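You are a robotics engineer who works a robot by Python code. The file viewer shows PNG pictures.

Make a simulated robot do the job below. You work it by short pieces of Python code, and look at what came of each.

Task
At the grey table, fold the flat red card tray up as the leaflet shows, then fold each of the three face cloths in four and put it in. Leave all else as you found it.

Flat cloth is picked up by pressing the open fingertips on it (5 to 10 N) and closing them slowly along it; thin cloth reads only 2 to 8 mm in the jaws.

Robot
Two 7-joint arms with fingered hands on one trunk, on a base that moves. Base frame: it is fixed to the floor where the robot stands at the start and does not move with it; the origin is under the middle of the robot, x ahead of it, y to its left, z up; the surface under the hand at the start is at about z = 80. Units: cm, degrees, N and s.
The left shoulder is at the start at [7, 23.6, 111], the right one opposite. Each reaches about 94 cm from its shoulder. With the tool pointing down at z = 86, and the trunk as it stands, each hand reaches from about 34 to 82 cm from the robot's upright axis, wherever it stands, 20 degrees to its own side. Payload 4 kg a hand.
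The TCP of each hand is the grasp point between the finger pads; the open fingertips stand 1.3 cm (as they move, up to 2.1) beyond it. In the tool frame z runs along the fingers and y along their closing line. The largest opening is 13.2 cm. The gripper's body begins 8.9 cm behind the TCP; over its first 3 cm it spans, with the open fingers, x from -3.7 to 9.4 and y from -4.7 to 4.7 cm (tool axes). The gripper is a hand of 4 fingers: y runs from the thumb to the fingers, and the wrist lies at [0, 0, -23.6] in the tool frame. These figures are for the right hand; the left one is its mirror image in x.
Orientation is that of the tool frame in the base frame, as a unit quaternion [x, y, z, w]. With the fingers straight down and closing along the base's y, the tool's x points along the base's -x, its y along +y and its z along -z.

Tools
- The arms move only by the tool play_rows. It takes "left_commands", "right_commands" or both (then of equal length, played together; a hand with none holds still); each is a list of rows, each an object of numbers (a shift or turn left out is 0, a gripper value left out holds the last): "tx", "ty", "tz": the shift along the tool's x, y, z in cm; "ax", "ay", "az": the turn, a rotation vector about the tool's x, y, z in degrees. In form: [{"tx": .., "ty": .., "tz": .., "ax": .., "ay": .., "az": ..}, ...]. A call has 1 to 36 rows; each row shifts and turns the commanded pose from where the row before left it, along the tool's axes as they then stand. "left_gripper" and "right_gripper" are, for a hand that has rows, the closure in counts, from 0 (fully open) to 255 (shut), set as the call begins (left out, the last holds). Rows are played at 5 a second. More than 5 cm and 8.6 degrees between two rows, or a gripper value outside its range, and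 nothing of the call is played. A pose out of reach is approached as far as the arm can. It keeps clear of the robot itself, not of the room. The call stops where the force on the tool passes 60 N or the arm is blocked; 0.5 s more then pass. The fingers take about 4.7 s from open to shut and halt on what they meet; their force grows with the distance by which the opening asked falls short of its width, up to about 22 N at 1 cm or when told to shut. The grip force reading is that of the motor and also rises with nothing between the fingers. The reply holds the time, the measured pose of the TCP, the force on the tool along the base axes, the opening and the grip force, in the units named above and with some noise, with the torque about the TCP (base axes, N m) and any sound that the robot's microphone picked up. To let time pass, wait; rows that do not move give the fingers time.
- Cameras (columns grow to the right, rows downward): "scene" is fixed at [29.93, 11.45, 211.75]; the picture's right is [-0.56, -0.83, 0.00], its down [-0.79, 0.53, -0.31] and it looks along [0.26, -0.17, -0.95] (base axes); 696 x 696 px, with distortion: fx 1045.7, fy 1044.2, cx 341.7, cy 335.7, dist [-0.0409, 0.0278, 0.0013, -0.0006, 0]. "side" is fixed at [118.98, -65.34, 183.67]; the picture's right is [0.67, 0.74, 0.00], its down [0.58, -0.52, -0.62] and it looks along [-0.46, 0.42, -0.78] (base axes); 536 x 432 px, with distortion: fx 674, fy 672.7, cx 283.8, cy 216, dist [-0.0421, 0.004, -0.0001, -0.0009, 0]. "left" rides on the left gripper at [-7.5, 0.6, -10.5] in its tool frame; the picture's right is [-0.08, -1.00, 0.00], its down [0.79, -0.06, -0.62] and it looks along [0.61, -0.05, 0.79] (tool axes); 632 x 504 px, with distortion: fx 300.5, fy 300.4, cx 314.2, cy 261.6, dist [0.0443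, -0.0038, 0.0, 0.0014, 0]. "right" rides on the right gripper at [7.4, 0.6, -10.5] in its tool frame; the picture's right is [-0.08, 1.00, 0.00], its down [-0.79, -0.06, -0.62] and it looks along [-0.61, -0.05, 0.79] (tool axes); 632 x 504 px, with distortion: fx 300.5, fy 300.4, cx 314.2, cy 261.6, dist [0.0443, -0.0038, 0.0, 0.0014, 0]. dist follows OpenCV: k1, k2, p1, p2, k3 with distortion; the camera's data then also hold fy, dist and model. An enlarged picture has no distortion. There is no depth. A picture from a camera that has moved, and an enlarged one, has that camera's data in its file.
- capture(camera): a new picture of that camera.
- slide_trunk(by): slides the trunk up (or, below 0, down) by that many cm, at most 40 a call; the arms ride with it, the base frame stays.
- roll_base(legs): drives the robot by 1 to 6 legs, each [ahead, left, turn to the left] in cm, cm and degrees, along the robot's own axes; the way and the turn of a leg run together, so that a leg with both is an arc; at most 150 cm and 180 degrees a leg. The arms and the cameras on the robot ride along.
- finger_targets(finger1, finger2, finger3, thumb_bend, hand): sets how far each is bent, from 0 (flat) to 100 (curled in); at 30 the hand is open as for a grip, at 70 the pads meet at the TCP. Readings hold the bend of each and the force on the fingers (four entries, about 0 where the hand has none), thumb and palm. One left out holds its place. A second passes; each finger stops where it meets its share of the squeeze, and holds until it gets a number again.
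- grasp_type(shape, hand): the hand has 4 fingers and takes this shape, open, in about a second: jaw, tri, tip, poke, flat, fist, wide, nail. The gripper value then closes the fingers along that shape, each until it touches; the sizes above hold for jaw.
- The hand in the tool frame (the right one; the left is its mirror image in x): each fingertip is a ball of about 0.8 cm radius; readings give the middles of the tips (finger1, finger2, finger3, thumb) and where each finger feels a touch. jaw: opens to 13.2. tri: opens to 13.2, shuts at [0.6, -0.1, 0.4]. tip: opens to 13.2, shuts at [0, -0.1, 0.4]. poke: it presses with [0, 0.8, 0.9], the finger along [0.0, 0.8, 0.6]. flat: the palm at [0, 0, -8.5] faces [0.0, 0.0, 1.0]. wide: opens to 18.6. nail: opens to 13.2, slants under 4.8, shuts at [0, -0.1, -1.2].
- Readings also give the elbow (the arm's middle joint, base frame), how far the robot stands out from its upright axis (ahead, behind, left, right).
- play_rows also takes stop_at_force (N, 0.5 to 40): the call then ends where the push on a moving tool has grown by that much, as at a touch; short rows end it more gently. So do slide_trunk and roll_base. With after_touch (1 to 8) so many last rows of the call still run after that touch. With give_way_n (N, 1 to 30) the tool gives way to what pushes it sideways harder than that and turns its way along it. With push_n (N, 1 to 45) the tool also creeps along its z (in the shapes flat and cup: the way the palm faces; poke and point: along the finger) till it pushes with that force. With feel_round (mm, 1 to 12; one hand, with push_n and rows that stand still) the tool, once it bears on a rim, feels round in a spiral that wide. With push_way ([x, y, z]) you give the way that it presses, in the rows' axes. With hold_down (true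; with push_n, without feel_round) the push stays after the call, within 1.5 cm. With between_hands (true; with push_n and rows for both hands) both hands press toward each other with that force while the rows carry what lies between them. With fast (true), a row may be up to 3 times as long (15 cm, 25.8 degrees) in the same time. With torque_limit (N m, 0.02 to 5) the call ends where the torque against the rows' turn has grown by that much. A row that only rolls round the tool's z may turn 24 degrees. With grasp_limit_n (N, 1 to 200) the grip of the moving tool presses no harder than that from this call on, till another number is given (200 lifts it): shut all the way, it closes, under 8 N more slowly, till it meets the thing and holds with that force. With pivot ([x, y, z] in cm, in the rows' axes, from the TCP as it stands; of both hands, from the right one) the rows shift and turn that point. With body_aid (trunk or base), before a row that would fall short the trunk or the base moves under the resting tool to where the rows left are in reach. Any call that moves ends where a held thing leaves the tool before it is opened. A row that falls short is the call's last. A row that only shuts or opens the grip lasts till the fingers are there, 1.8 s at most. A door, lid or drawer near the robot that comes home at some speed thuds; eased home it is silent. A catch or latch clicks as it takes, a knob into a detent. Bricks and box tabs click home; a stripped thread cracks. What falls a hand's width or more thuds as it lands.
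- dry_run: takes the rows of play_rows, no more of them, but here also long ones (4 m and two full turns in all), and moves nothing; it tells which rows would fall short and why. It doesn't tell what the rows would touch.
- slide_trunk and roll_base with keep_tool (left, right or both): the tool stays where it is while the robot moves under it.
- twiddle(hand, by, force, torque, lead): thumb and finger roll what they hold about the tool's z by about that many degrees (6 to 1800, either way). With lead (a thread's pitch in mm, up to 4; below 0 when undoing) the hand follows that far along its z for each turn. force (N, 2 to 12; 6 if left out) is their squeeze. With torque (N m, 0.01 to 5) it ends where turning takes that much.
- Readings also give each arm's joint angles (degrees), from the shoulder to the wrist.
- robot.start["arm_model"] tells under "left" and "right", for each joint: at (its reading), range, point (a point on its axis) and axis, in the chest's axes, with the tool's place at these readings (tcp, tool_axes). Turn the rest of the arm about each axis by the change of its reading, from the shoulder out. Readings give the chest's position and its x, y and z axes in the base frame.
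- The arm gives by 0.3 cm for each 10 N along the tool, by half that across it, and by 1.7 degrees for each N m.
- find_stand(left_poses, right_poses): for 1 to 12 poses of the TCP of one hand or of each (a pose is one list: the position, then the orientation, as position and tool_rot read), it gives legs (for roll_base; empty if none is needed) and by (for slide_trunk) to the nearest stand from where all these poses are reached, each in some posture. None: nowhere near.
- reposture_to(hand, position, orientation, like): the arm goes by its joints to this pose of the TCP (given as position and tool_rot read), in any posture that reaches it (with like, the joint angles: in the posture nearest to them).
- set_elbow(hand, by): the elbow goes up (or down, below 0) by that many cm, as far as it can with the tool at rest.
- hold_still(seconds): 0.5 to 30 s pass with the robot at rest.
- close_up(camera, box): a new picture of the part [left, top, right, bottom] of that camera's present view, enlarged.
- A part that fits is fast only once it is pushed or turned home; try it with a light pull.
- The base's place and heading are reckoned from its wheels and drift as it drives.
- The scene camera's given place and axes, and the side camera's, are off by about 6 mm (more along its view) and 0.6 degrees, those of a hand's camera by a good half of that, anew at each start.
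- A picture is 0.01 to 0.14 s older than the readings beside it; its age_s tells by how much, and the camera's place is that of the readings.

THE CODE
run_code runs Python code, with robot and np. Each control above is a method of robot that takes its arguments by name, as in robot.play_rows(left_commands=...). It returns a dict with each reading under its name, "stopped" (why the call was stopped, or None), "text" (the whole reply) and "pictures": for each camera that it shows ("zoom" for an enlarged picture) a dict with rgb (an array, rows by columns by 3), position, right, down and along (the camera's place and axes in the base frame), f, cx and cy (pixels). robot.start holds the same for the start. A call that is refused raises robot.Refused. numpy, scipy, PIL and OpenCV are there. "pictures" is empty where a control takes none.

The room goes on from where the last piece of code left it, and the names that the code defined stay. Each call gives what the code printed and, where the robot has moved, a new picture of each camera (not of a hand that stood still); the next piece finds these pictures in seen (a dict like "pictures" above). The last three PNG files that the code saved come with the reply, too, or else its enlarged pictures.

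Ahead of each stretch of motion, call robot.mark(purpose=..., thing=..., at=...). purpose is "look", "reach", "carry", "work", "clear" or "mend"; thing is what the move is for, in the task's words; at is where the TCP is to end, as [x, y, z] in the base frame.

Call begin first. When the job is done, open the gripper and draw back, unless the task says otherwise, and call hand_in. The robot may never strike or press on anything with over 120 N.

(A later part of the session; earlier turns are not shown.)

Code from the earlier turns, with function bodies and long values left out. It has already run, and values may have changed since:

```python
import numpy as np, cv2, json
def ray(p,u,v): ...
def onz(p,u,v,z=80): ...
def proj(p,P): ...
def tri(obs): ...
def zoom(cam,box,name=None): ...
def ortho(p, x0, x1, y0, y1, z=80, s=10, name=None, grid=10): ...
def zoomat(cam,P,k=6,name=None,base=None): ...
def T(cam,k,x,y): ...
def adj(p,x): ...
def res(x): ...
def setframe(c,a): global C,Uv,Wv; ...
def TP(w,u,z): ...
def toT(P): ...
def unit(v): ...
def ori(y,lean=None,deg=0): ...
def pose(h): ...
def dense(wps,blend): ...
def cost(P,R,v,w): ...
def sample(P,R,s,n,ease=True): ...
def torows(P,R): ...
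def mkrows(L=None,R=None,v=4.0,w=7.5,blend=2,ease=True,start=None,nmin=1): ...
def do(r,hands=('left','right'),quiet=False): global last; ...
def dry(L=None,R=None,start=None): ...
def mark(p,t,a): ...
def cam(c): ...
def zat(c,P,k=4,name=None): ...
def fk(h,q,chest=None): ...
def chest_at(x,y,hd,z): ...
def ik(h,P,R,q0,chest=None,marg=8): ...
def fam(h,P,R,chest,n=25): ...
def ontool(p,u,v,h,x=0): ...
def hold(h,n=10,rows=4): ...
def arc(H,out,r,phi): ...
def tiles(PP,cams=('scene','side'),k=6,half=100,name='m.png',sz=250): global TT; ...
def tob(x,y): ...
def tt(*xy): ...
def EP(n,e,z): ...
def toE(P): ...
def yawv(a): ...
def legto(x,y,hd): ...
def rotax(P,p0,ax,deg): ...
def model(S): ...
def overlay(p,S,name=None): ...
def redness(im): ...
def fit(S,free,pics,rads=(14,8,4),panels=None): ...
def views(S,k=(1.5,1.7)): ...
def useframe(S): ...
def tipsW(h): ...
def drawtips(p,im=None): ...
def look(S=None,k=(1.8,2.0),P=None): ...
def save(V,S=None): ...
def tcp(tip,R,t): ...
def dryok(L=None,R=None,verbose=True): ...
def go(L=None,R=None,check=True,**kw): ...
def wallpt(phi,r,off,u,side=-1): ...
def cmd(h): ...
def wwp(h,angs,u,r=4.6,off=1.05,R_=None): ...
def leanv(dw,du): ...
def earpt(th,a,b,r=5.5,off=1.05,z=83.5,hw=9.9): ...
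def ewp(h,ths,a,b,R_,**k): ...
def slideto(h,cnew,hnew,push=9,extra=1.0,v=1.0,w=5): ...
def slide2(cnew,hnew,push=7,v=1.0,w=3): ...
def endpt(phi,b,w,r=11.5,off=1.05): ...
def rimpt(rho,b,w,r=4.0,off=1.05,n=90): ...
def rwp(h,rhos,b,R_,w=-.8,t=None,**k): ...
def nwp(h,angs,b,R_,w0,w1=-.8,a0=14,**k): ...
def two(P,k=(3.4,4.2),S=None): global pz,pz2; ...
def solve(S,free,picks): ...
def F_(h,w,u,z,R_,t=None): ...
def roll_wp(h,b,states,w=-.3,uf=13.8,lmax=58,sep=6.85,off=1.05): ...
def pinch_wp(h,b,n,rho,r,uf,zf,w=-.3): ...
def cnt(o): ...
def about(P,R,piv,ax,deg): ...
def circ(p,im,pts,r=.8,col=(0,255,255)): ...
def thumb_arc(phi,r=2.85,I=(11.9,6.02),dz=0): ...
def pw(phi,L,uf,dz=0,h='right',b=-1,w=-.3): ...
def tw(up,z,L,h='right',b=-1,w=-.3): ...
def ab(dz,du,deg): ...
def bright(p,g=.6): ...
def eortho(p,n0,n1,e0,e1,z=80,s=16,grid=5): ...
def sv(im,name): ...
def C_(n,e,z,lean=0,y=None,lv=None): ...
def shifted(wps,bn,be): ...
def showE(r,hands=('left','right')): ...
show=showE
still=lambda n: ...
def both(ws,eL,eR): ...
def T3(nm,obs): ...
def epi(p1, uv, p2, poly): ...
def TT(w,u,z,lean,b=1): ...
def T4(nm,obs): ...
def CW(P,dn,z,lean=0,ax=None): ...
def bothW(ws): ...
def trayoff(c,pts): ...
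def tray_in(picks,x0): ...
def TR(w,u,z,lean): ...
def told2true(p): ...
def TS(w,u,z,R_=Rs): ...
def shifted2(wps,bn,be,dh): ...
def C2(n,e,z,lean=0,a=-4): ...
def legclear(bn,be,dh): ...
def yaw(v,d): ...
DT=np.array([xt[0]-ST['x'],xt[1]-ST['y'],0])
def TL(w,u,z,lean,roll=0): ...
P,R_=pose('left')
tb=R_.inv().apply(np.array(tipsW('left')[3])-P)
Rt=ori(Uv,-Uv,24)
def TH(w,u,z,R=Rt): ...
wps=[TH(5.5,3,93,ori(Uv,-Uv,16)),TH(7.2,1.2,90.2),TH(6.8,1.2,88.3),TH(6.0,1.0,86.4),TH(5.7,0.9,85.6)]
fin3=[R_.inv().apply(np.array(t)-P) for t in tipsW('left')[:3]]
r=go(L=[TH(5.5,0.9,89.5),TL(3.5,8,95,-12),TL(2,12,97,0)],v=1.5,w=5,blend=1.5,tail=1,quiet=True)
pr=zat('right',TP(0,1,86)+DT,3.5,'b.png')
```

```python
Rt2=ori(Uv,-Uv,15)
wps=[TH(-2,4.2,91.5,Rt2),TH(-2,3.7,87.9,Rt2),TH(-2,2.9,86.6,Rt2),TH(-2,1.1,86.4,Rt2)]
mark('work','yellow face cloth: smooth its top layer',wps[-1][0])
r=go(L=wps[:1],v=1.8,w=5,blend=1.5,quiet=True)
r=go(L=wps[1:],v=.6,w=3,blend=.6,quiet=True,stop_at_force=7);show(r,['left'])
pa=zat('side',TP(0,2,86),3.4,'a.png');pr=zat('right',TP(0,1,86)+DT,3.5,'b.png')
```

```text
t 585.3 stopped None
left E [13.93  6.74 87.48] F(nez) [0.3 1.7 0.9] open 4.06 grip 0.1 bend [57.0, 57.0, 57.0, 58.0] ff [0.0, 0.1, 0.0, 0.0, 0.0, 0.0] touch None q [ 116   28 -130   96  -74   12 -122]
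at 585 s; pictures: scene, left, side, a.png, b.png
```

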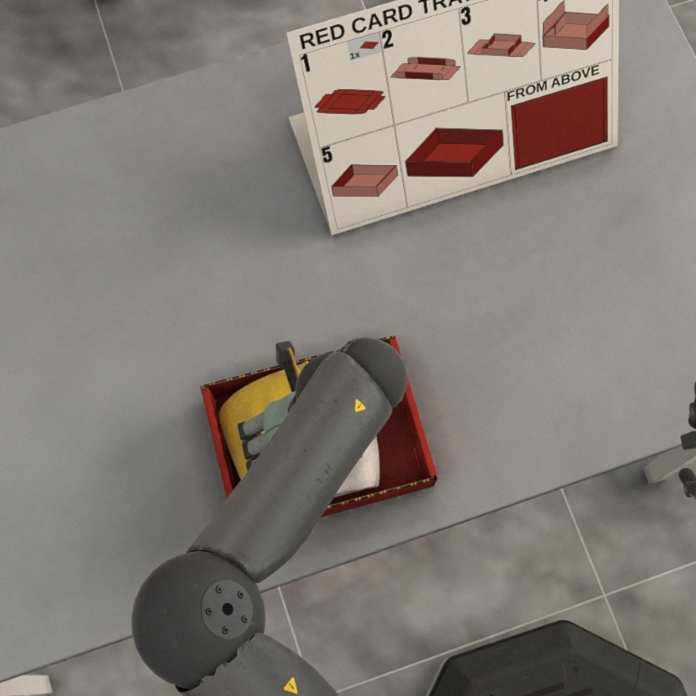

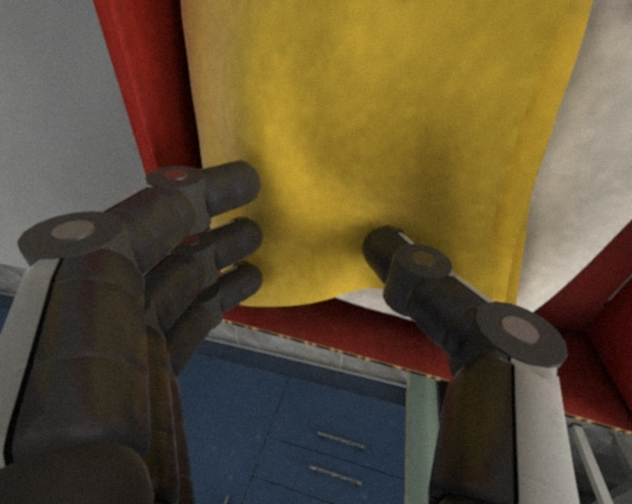

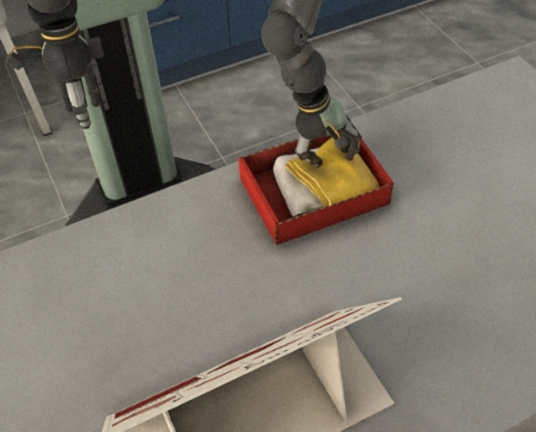

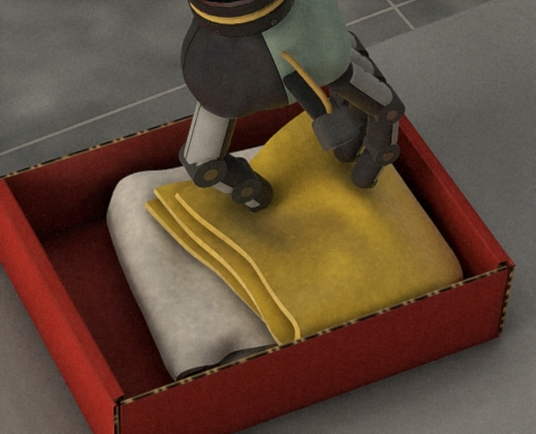

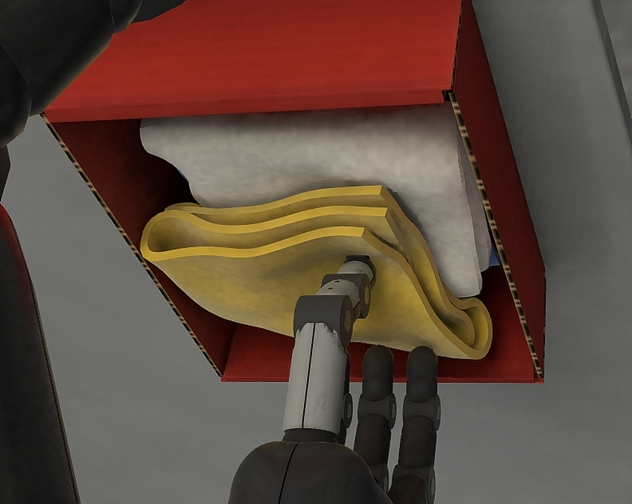

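```python
endL=TL(-12,26,104,0)
mark('clear','red tray with the three face cloths',endL[0])
r=go(L=[TH(-2,1.0,90.5,Rt2),TL(-3,7,95,-9)],v=1.4,w=5,blend=1.2,quiet=True)
pR,RR_=pose('right')
r=go(L=[TL(-7,15,100.5,-4),endL],R=[(pR,RR_)],v=3,w=5,blend=2.5,tail=2,quiet=True,left_gripper=0,right_gripper=0);show(r)
pa=zat('side',TP(0,1,85),3.2,'a.png');ps=zat('scene',TP(0,0.5,85),3.0,'c.png');pr=zat('right',TP(0,1,86)+DT,3.2,'b.png')
```

```text
['left hand would fall short: row 2 (row 2: joint 3, 5 at its end (1 is at the shoulder); short by 4.7 cm and 1.0 degrees; another posture of the arm reaches the last pose; with body_aid the robot looks for a place from which the rows are in reach)']
Traceback (most recent call last):
  File "code207", line 5, in <module>
    r=go(L=[TL(-7,15,100.5,-4),endL],R=[(pR,RR_)],v=3,w=5,blend=2.5,tail=2,quiet=True,left_gripper=0,right_gripper=0);show(r)
  File "code36", line 16, in go
    if check and not dryok(L,R): raise RuntimeError('out of reach')
                                 ^^^^^^^^^^^^^^^^^^^^^^^^^^^^^^^^^^
RuntimeError: out of reach
at 588 s; pictures: scene, left, side
```

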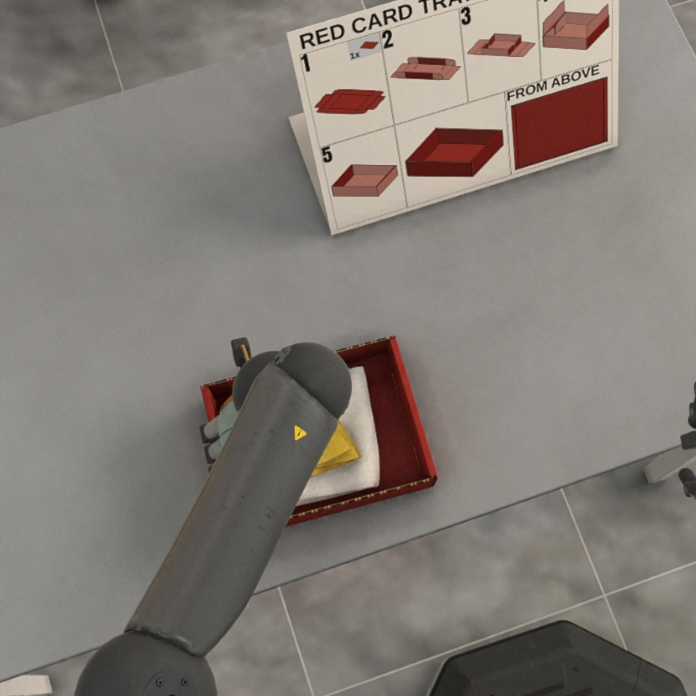

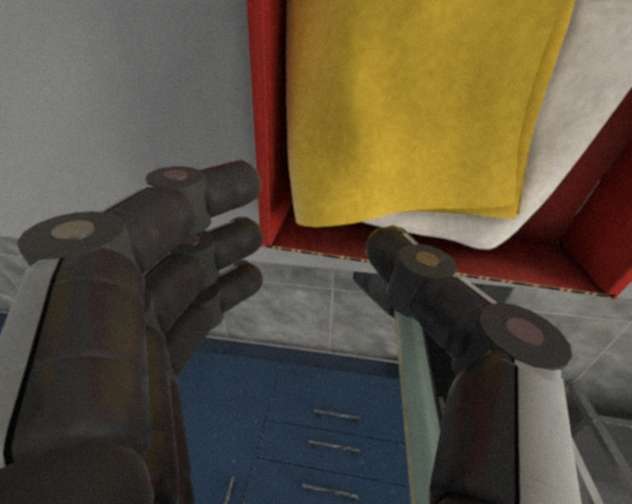

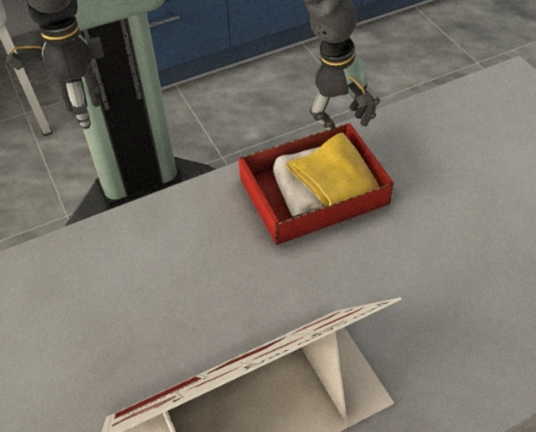

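```python
pR,RR_=pose('right')
for (w_,u_,z_,a_) in [(-12,26,104,45),(-12,26,102,60),(-10,24,102,45)]:
    wl=[(TP(-6,14,100)+DT,ori(yaw(Uv,a_*.35))),(TP(w_,u_,z_)+DT,ori(yaw(Uv,a_)))]
    if dryok(wl,None): break
mark('clear','red tray with the three face cloths',wl[-1][0])
r=go(L=wl,R=[(pR,RR_)],v=2.2,w=5,blend=2.5,tail=4,quiet=True,left_gripper=0,right_gripper=0);show(r)
pa=zat('side',TP(0,1,85),3.2,'a.png');ps=zat('scene',TP(0,0.5,85),3.0,'c.png');pr=zat('right',TP(0,1,86)+DT,3.2,'b.png')
```

```text
['left hand would fall short: row 2 (row 2: joint 3, 5 at its end (1 is at the shoulder); short by 4.6 cm and 9.0 degrees; another posture of the arm reaches the last pose; with body_aid the robot looks for a place from which the rows are in reach)']
['left hand would fall short: row 2 (row 2: joint 3, 5 at its end (1 is at the shoulder); short by 3.4 cm and 10.0 degrees; another posture of the arm reaches the last pose; with body_aid the robot looks for a place from which the rows are in reach)']
['left hand would fall short: row 2 (row 2: joint 3, 5 at its end (1 is at the shoulder); short by 0.5 cm and 1.0 degrees; another posture of the arm reaches the last pose; with body_aid the robot looks for a place from which the rows are in reach)']
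['left hand would fall short: row 2 (row 2: joint 3, 5 at its end (1 is at the shoulder); short by 0.5 cm and 1.0 degrees; another posture of the arm reaches the last pose; with body_aid the robot looks for a place from which the rows are in reach)']
Traceback (most recent call last):
  File "code208", line 6, in <module>
    r=go(L=wl,R=[(pR,RR_)],v=2.2,w=5,blend=2.5,tail=4,quiet=True,left_gripper=0,right_gripper=0);show(r)
  File "code36", line 16, in go
    if check and not dryok(L,R): raise RuntimeError('out of reach')
                                 ^^^^^^^^^^^^^^^^^^^^^^^^^^^^^^^^^^
RuntimeError: out of reach
at 588 s; pictures: scene, side
```

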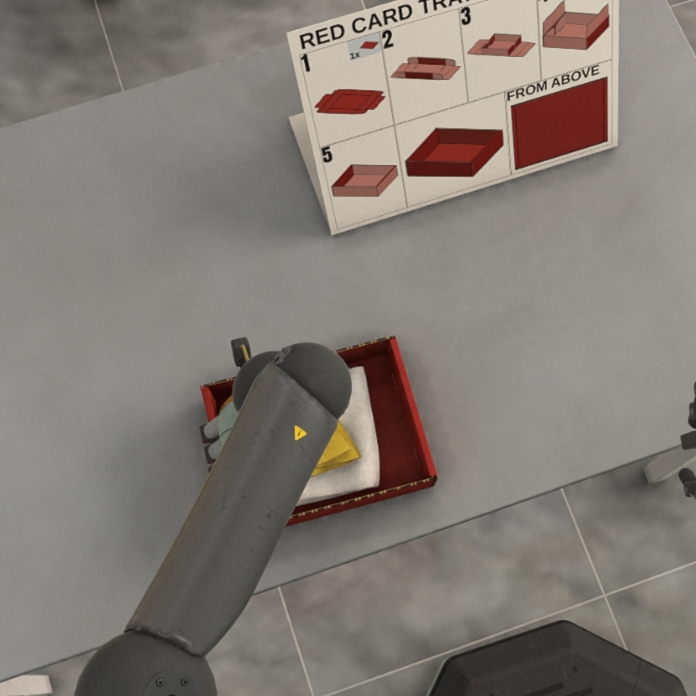

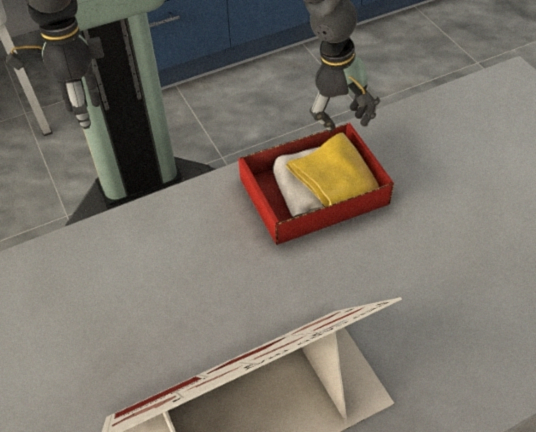

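```python
good=False
for (w_,u_,z_,l_) in [(-12,26,104,22),(-10,25,103,30),(-8,23,101,25)]:
    wl=[TL(-6,14,100,l_*.35),TL(w_,u_,z_,l_)]
    if dryok(wl,None): good=True;break
if good:
    mark('clear','red tray with the three face cloths',wl[-1][0])
    r=go(L=wl,R=[(pR,RR_)],v=2.2,w=5,blend=2.5,tail=4,quiet=True,left_gripper=0,right_gripper=0);show(r)
    pa=zat('side',TP(0,1,85),3.2,'a.png');ps=zat('scene',TP(0,0.5,85),3.0,'c.png');pr=zat('right',TP(0,1,86)+DT,3.2,'b.png')
```

```text
['left hand would fall short: row 2 (row 2: joint 3, 5 at its end (1 is at the shoulder); short by 4.8 cm and 5.0 degrees; another posture of the arm reaches the last pose; with body_aid the robot looks for a place from which the rows are in reach)']
['left hand would fall short: row 2 (row 2: joint 3, 5, 7 at its end (1 is at the shoulder); short by 4.1 cm and 7.0 degrees; another posture of the arm reaches the last pose; with body_aid the robot looks for a place from which the rows are in reach)']
['left hand would fall short: row 2 (row 2: joint 3, 7 at its end (1 is at the shoulder); short by 1.3 cm and 2.0 degrees; another posture of the arm reaches the last pose; with body_aid the robot looks for a place from which the rows are in reach)']
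at 588 s; pictures: scene, side
```

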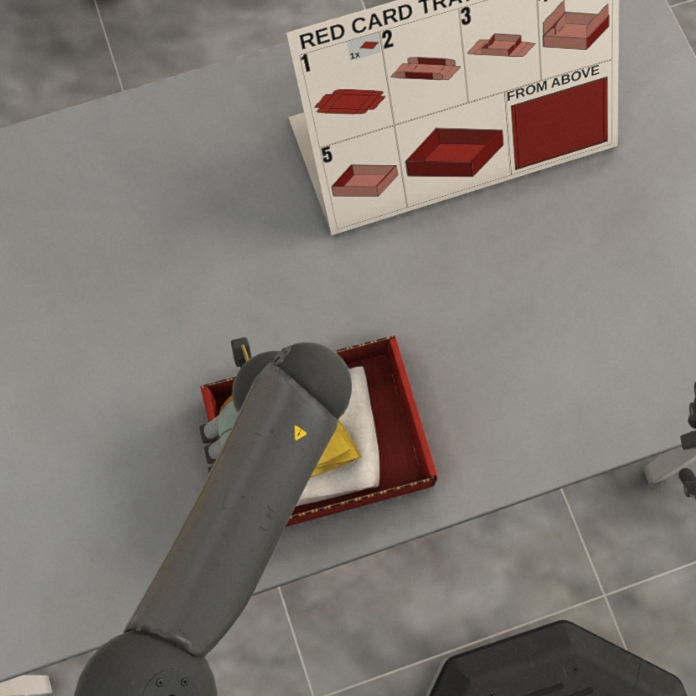

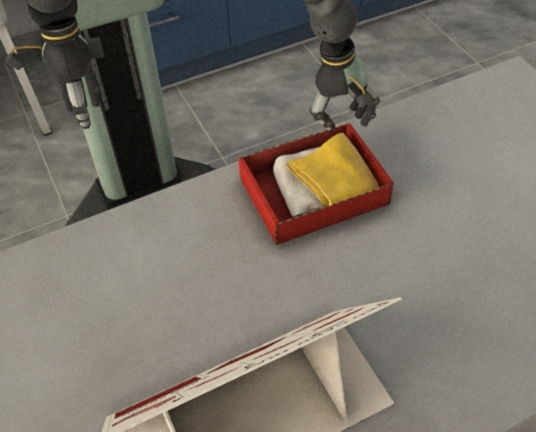

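```python
res=[]
for (w_,u_,z_) in [(-16,18,104),(-12,22,103),(-8,26,102)]:
  for a_ in (30,60):
    for lv,l_ in [(-Wv,20),(-Wv,35),(unit(-Wv+Uv),30)]:
        wl=[(TP(-3+(w_+3)*.4,7+(u_-7)*.4,100)+DT,ori(yaw(Uv,a_*.4),lv,l_*.4)),(TP(w_,u_,z_)+DT,ori(yaw(Uv,a_),lv,l_))]
        ok=dryok(wl,None,False);res.append((ok,w_,u_,z_,a_,np.round(lv,1),l_,wl))
for q in res: print(q[:7])
pa=zat('side',TP(0,1,85),3.2,'a.png');pr=zat('right',TP(0,1,86)+DT,3.5,'b.png')
```

```text
(False, -16, 18, 104, 30, array([-0.9,  0.3, -0. ]), 20)
(False, -16, 18, 104, 30, array([-0.9,  0.3, -0. ]), 35)
(False, -16, 18, 104, 30, array([-0.4,  0.9,  0. ]), 30)
(False, -16, 18, 104, 60, array([-0.9,  0.3, -0. ]), 20)
(False, -16, 18, 104, 60, array([-0.9,  0.3, -0. ]), 35)
(False, -16, 18, 104, 60, array([-0.4,  0.9,  0. ]), 30)
(False, -12, 22, 103, 30, array([-0.9,  0.3, -0. ]), 20)
(False, -12, 22, 103, 30, array([-0.9,  0.3, -0. ]), 35)
(False, -12, 22, 103, 30, array([-0.4,  0.9,  0. ]), 30)
(False, -12, 22, 103, 60, array([-0.9,  0.3, -0. ]), 20)
(False, -12, 22, 103, 60, array([-0.9,  0.3, -0. ]), 35)
(False, -12, 22, 103, 60, array([-0.4,  0.9,  0. ]), 30)
(True, -8, 26, 102, 30, array([-0.9,  0.3, -0. ]), 20)
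(True, -8, 26, 102, 30, array([-0.9,  0.3, -0. ]), 35)
(True, -8, 26, 102, 30, array([-0.4,  0.9,  0. ]), 30)
(True, -8, 26, 102, 60, array([-0.9,  0.3, -0. ]), 20)
(True, -8, 26, 102, 60, array([-0.9,  0.3, -0. ]), 35)
(True, -8, 26, 102, 60, array([-0.4,  0.9,  0. ]), 30)
at 588 s; pictures: scene, side, a.png, b.png
```

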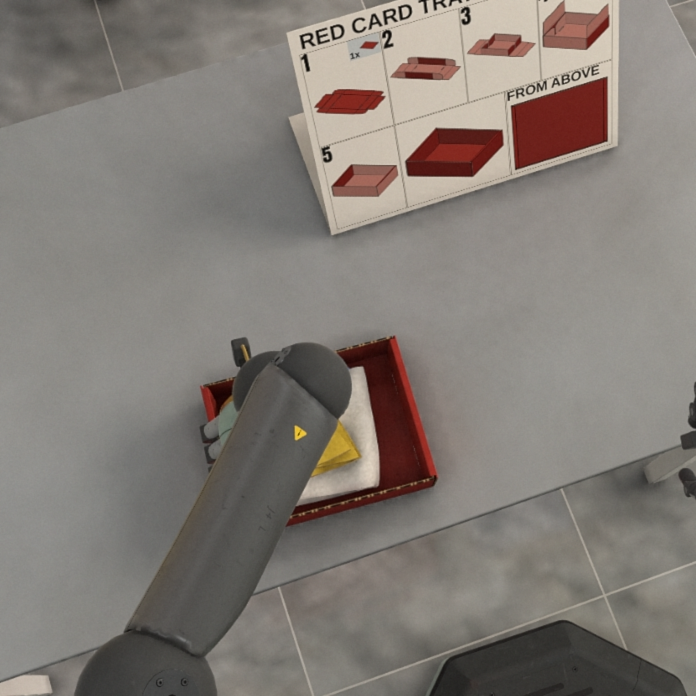

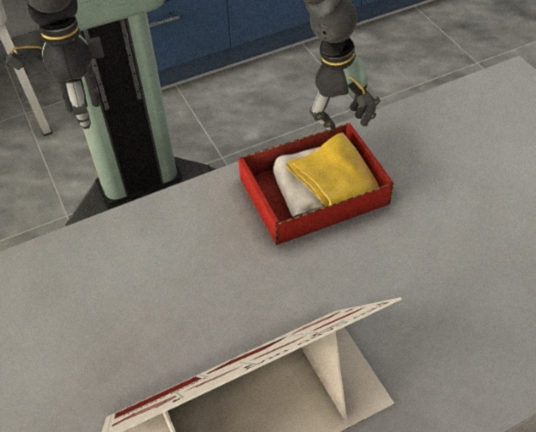

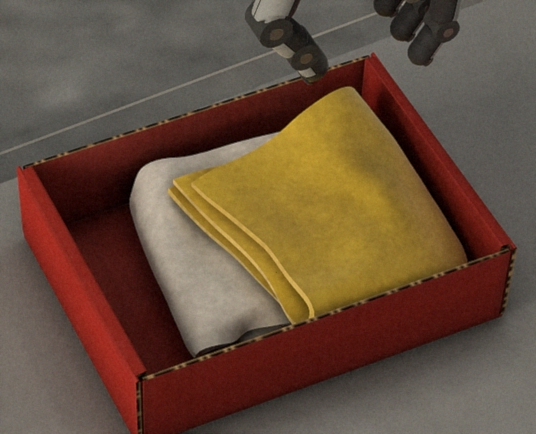

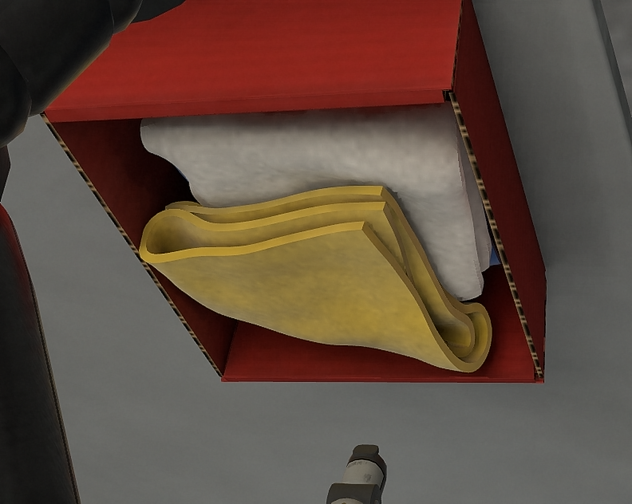

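```python
wl=[q for q in res if q[0]][0][-1]
mark('clear','red tray with the three face cloths',wl[-1][0])
r=go(L=wl,R=[(pR,RR_)],v=2.0,w=5,blend=2.5,tail=4,quiet=True,left_gripper=0,right_gripper=0);show(r)
pa=zat('side',TP(0,1,85),3.2,'a.png');ps=zat('scene',TP(0,0.5,85),3.0,'c.png');pr=zat('right',TP(0,1,86)+DT,3.2,'b.png')
```

```text
t 592.0 stopped None
left E [  9.38  29.11 101.91] F(nez) [ 0.3 -0.  -0.2] open 13.18 grip 0.0 bend [30.0, 30.0, 30.0, 28.0] ff [0.1, 0.1, 0.0, 0.0, 0.1, 0.0] touch None q [ 148   78 -131  103  -84    7 -132]
right E [ -1.88 -34.81 102.98] F(nez) [0.  0.3 0.3] open 13.18 grip 0.0 bend [30.0, 30.0, 30.0, 27.0] ff [0.0, 0.0, 0.0, 0.0, 0.0, 0.1] touch None q [ 139   34 -112  132  -70   30   16]
at 592 s; pictures: scene, right, left, side, a.png, c.png, b.png
```

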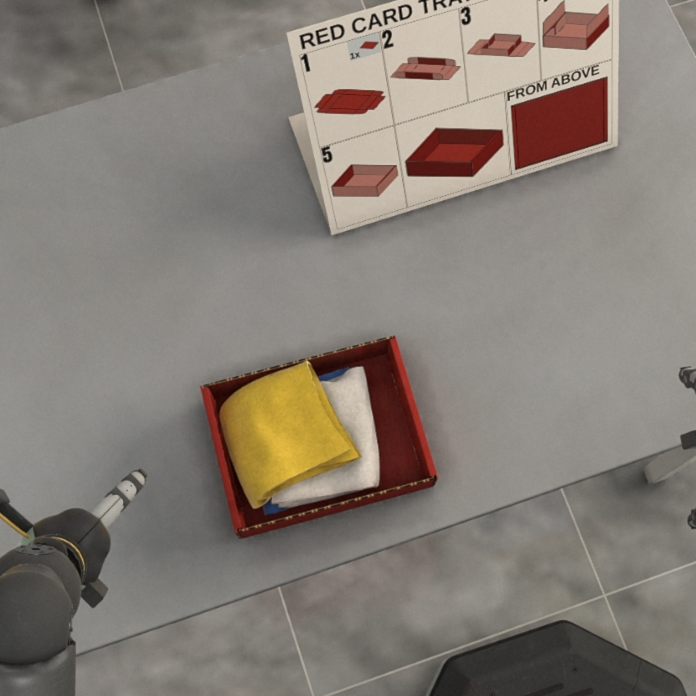

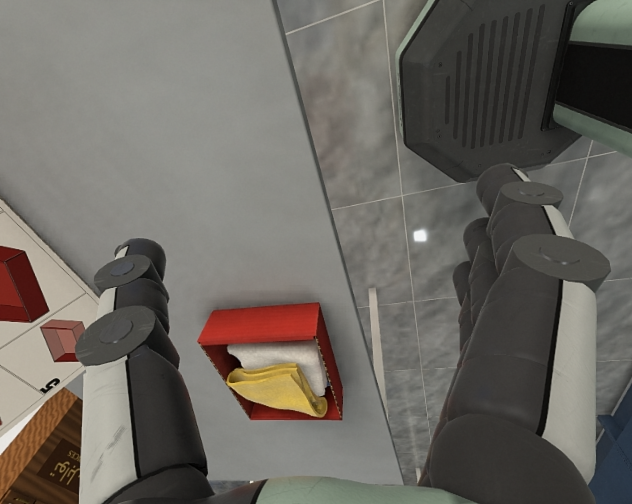

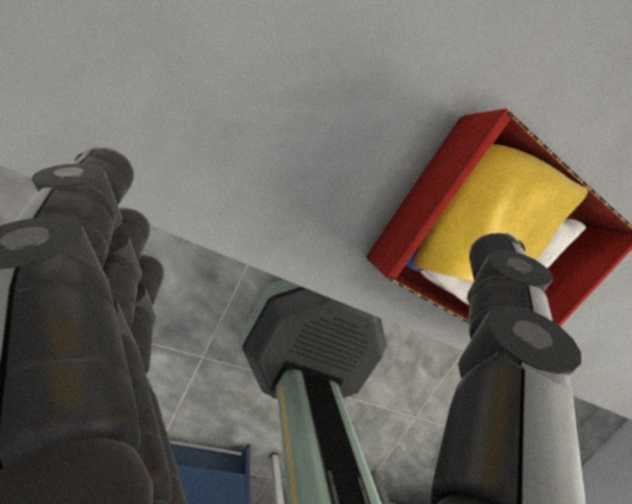

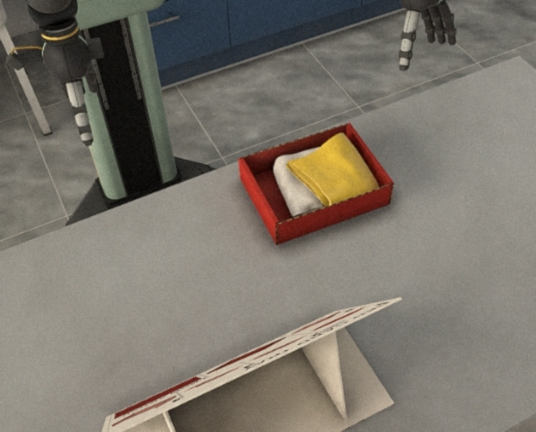

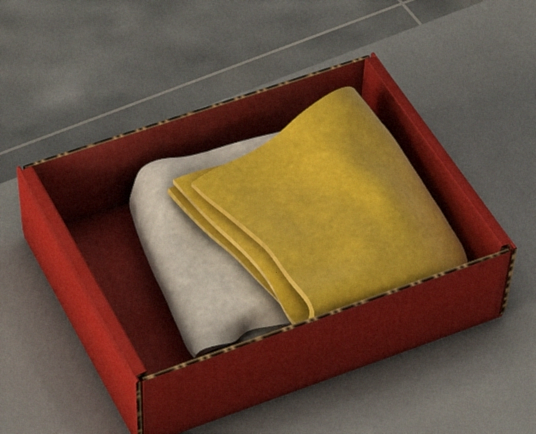

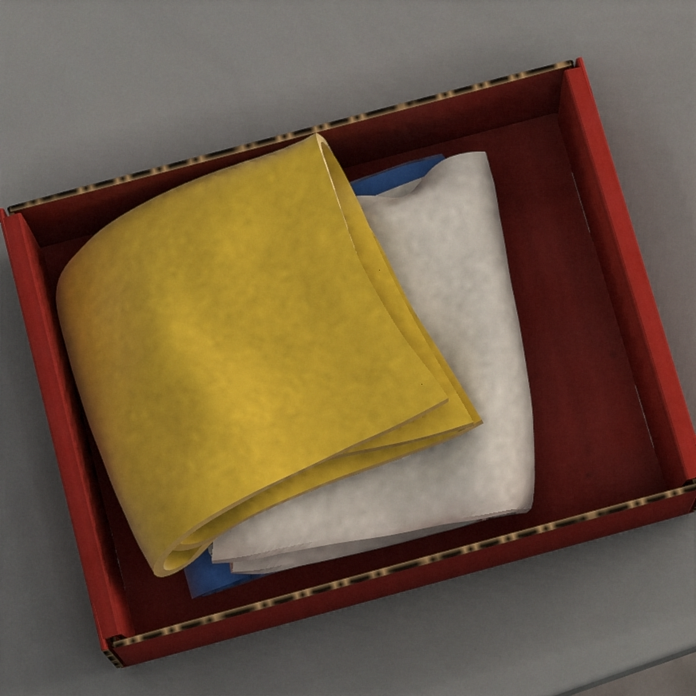

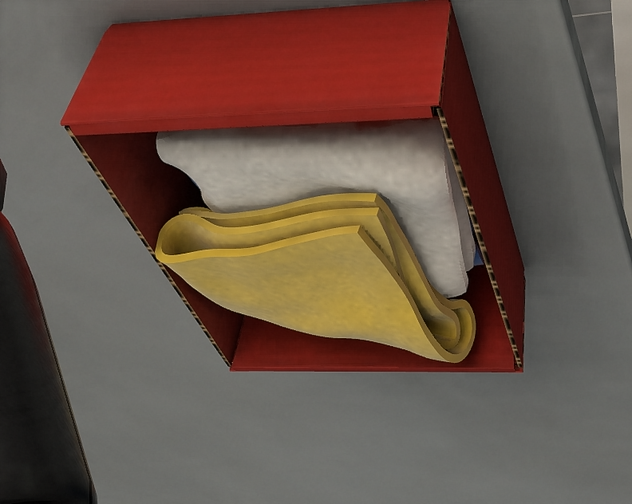

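```python
prt=told2true(pr)
T4('loop top',[(pa,346,87),(prt,452,360)])
T4('corner bottom',[(pa,168,191),(ps,481,423),(prt,375,194)])
T4('corner top',[(pa,192,180),(ps,447,400),(prt,358,227)])
T4('hem corner',[(pa,313,318),(ps,318,135),(prt,158,258)])
a=robot.start['pictures']['scene']['rgb'];b=robot.capture(camera='scene')['pictures']['scene']['rgb']
sv(np.hstack([a,b]),'cmp.png')
```

```text
loop top [-6.19  9.31 87.56] [0.04 0.04]
corner bottom [-4.36 -3.88 85.47] [0.03 0.12 0.13]
corner top [-3.4  -2.72 86.72] [0.14 0.06 0.18]
hem corner [ 8.87 -0.34 86.41] [0.34 0.09 0.37]
at 592 s; pictures: cmp.png
```

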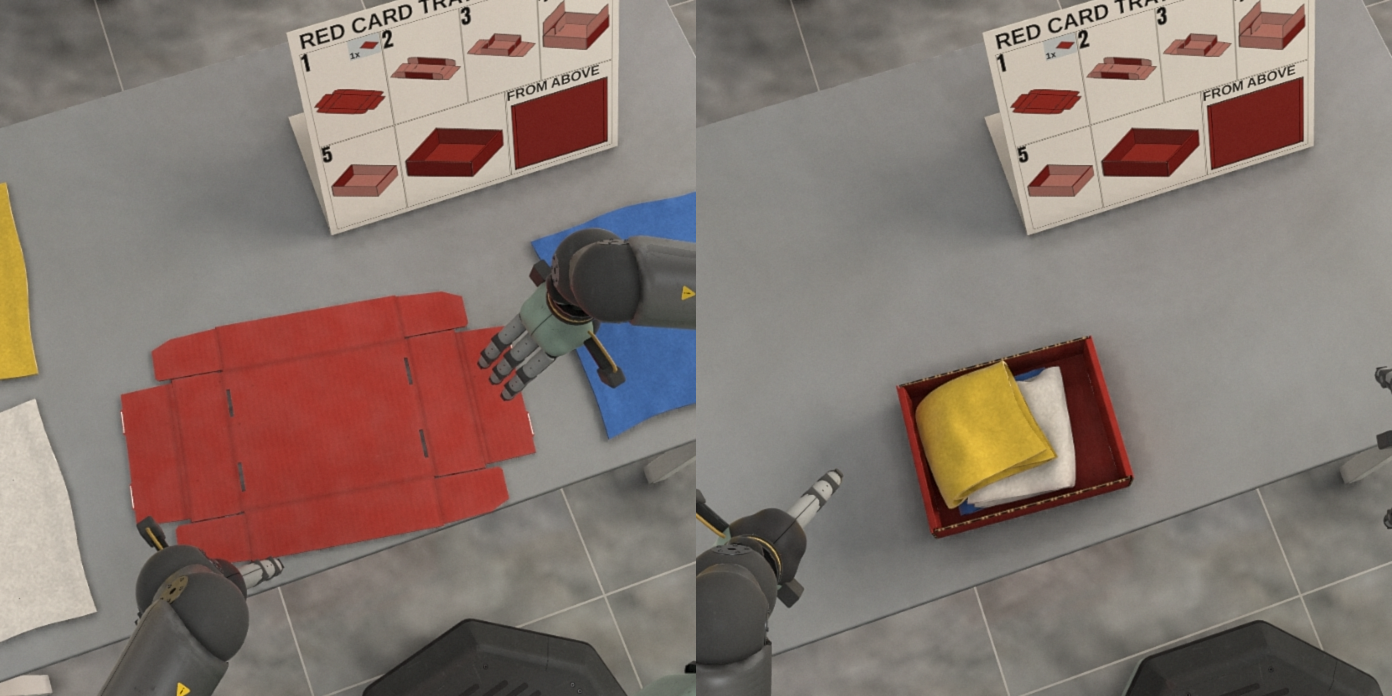

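Request:
hand_in()

```text
Handed in.
```

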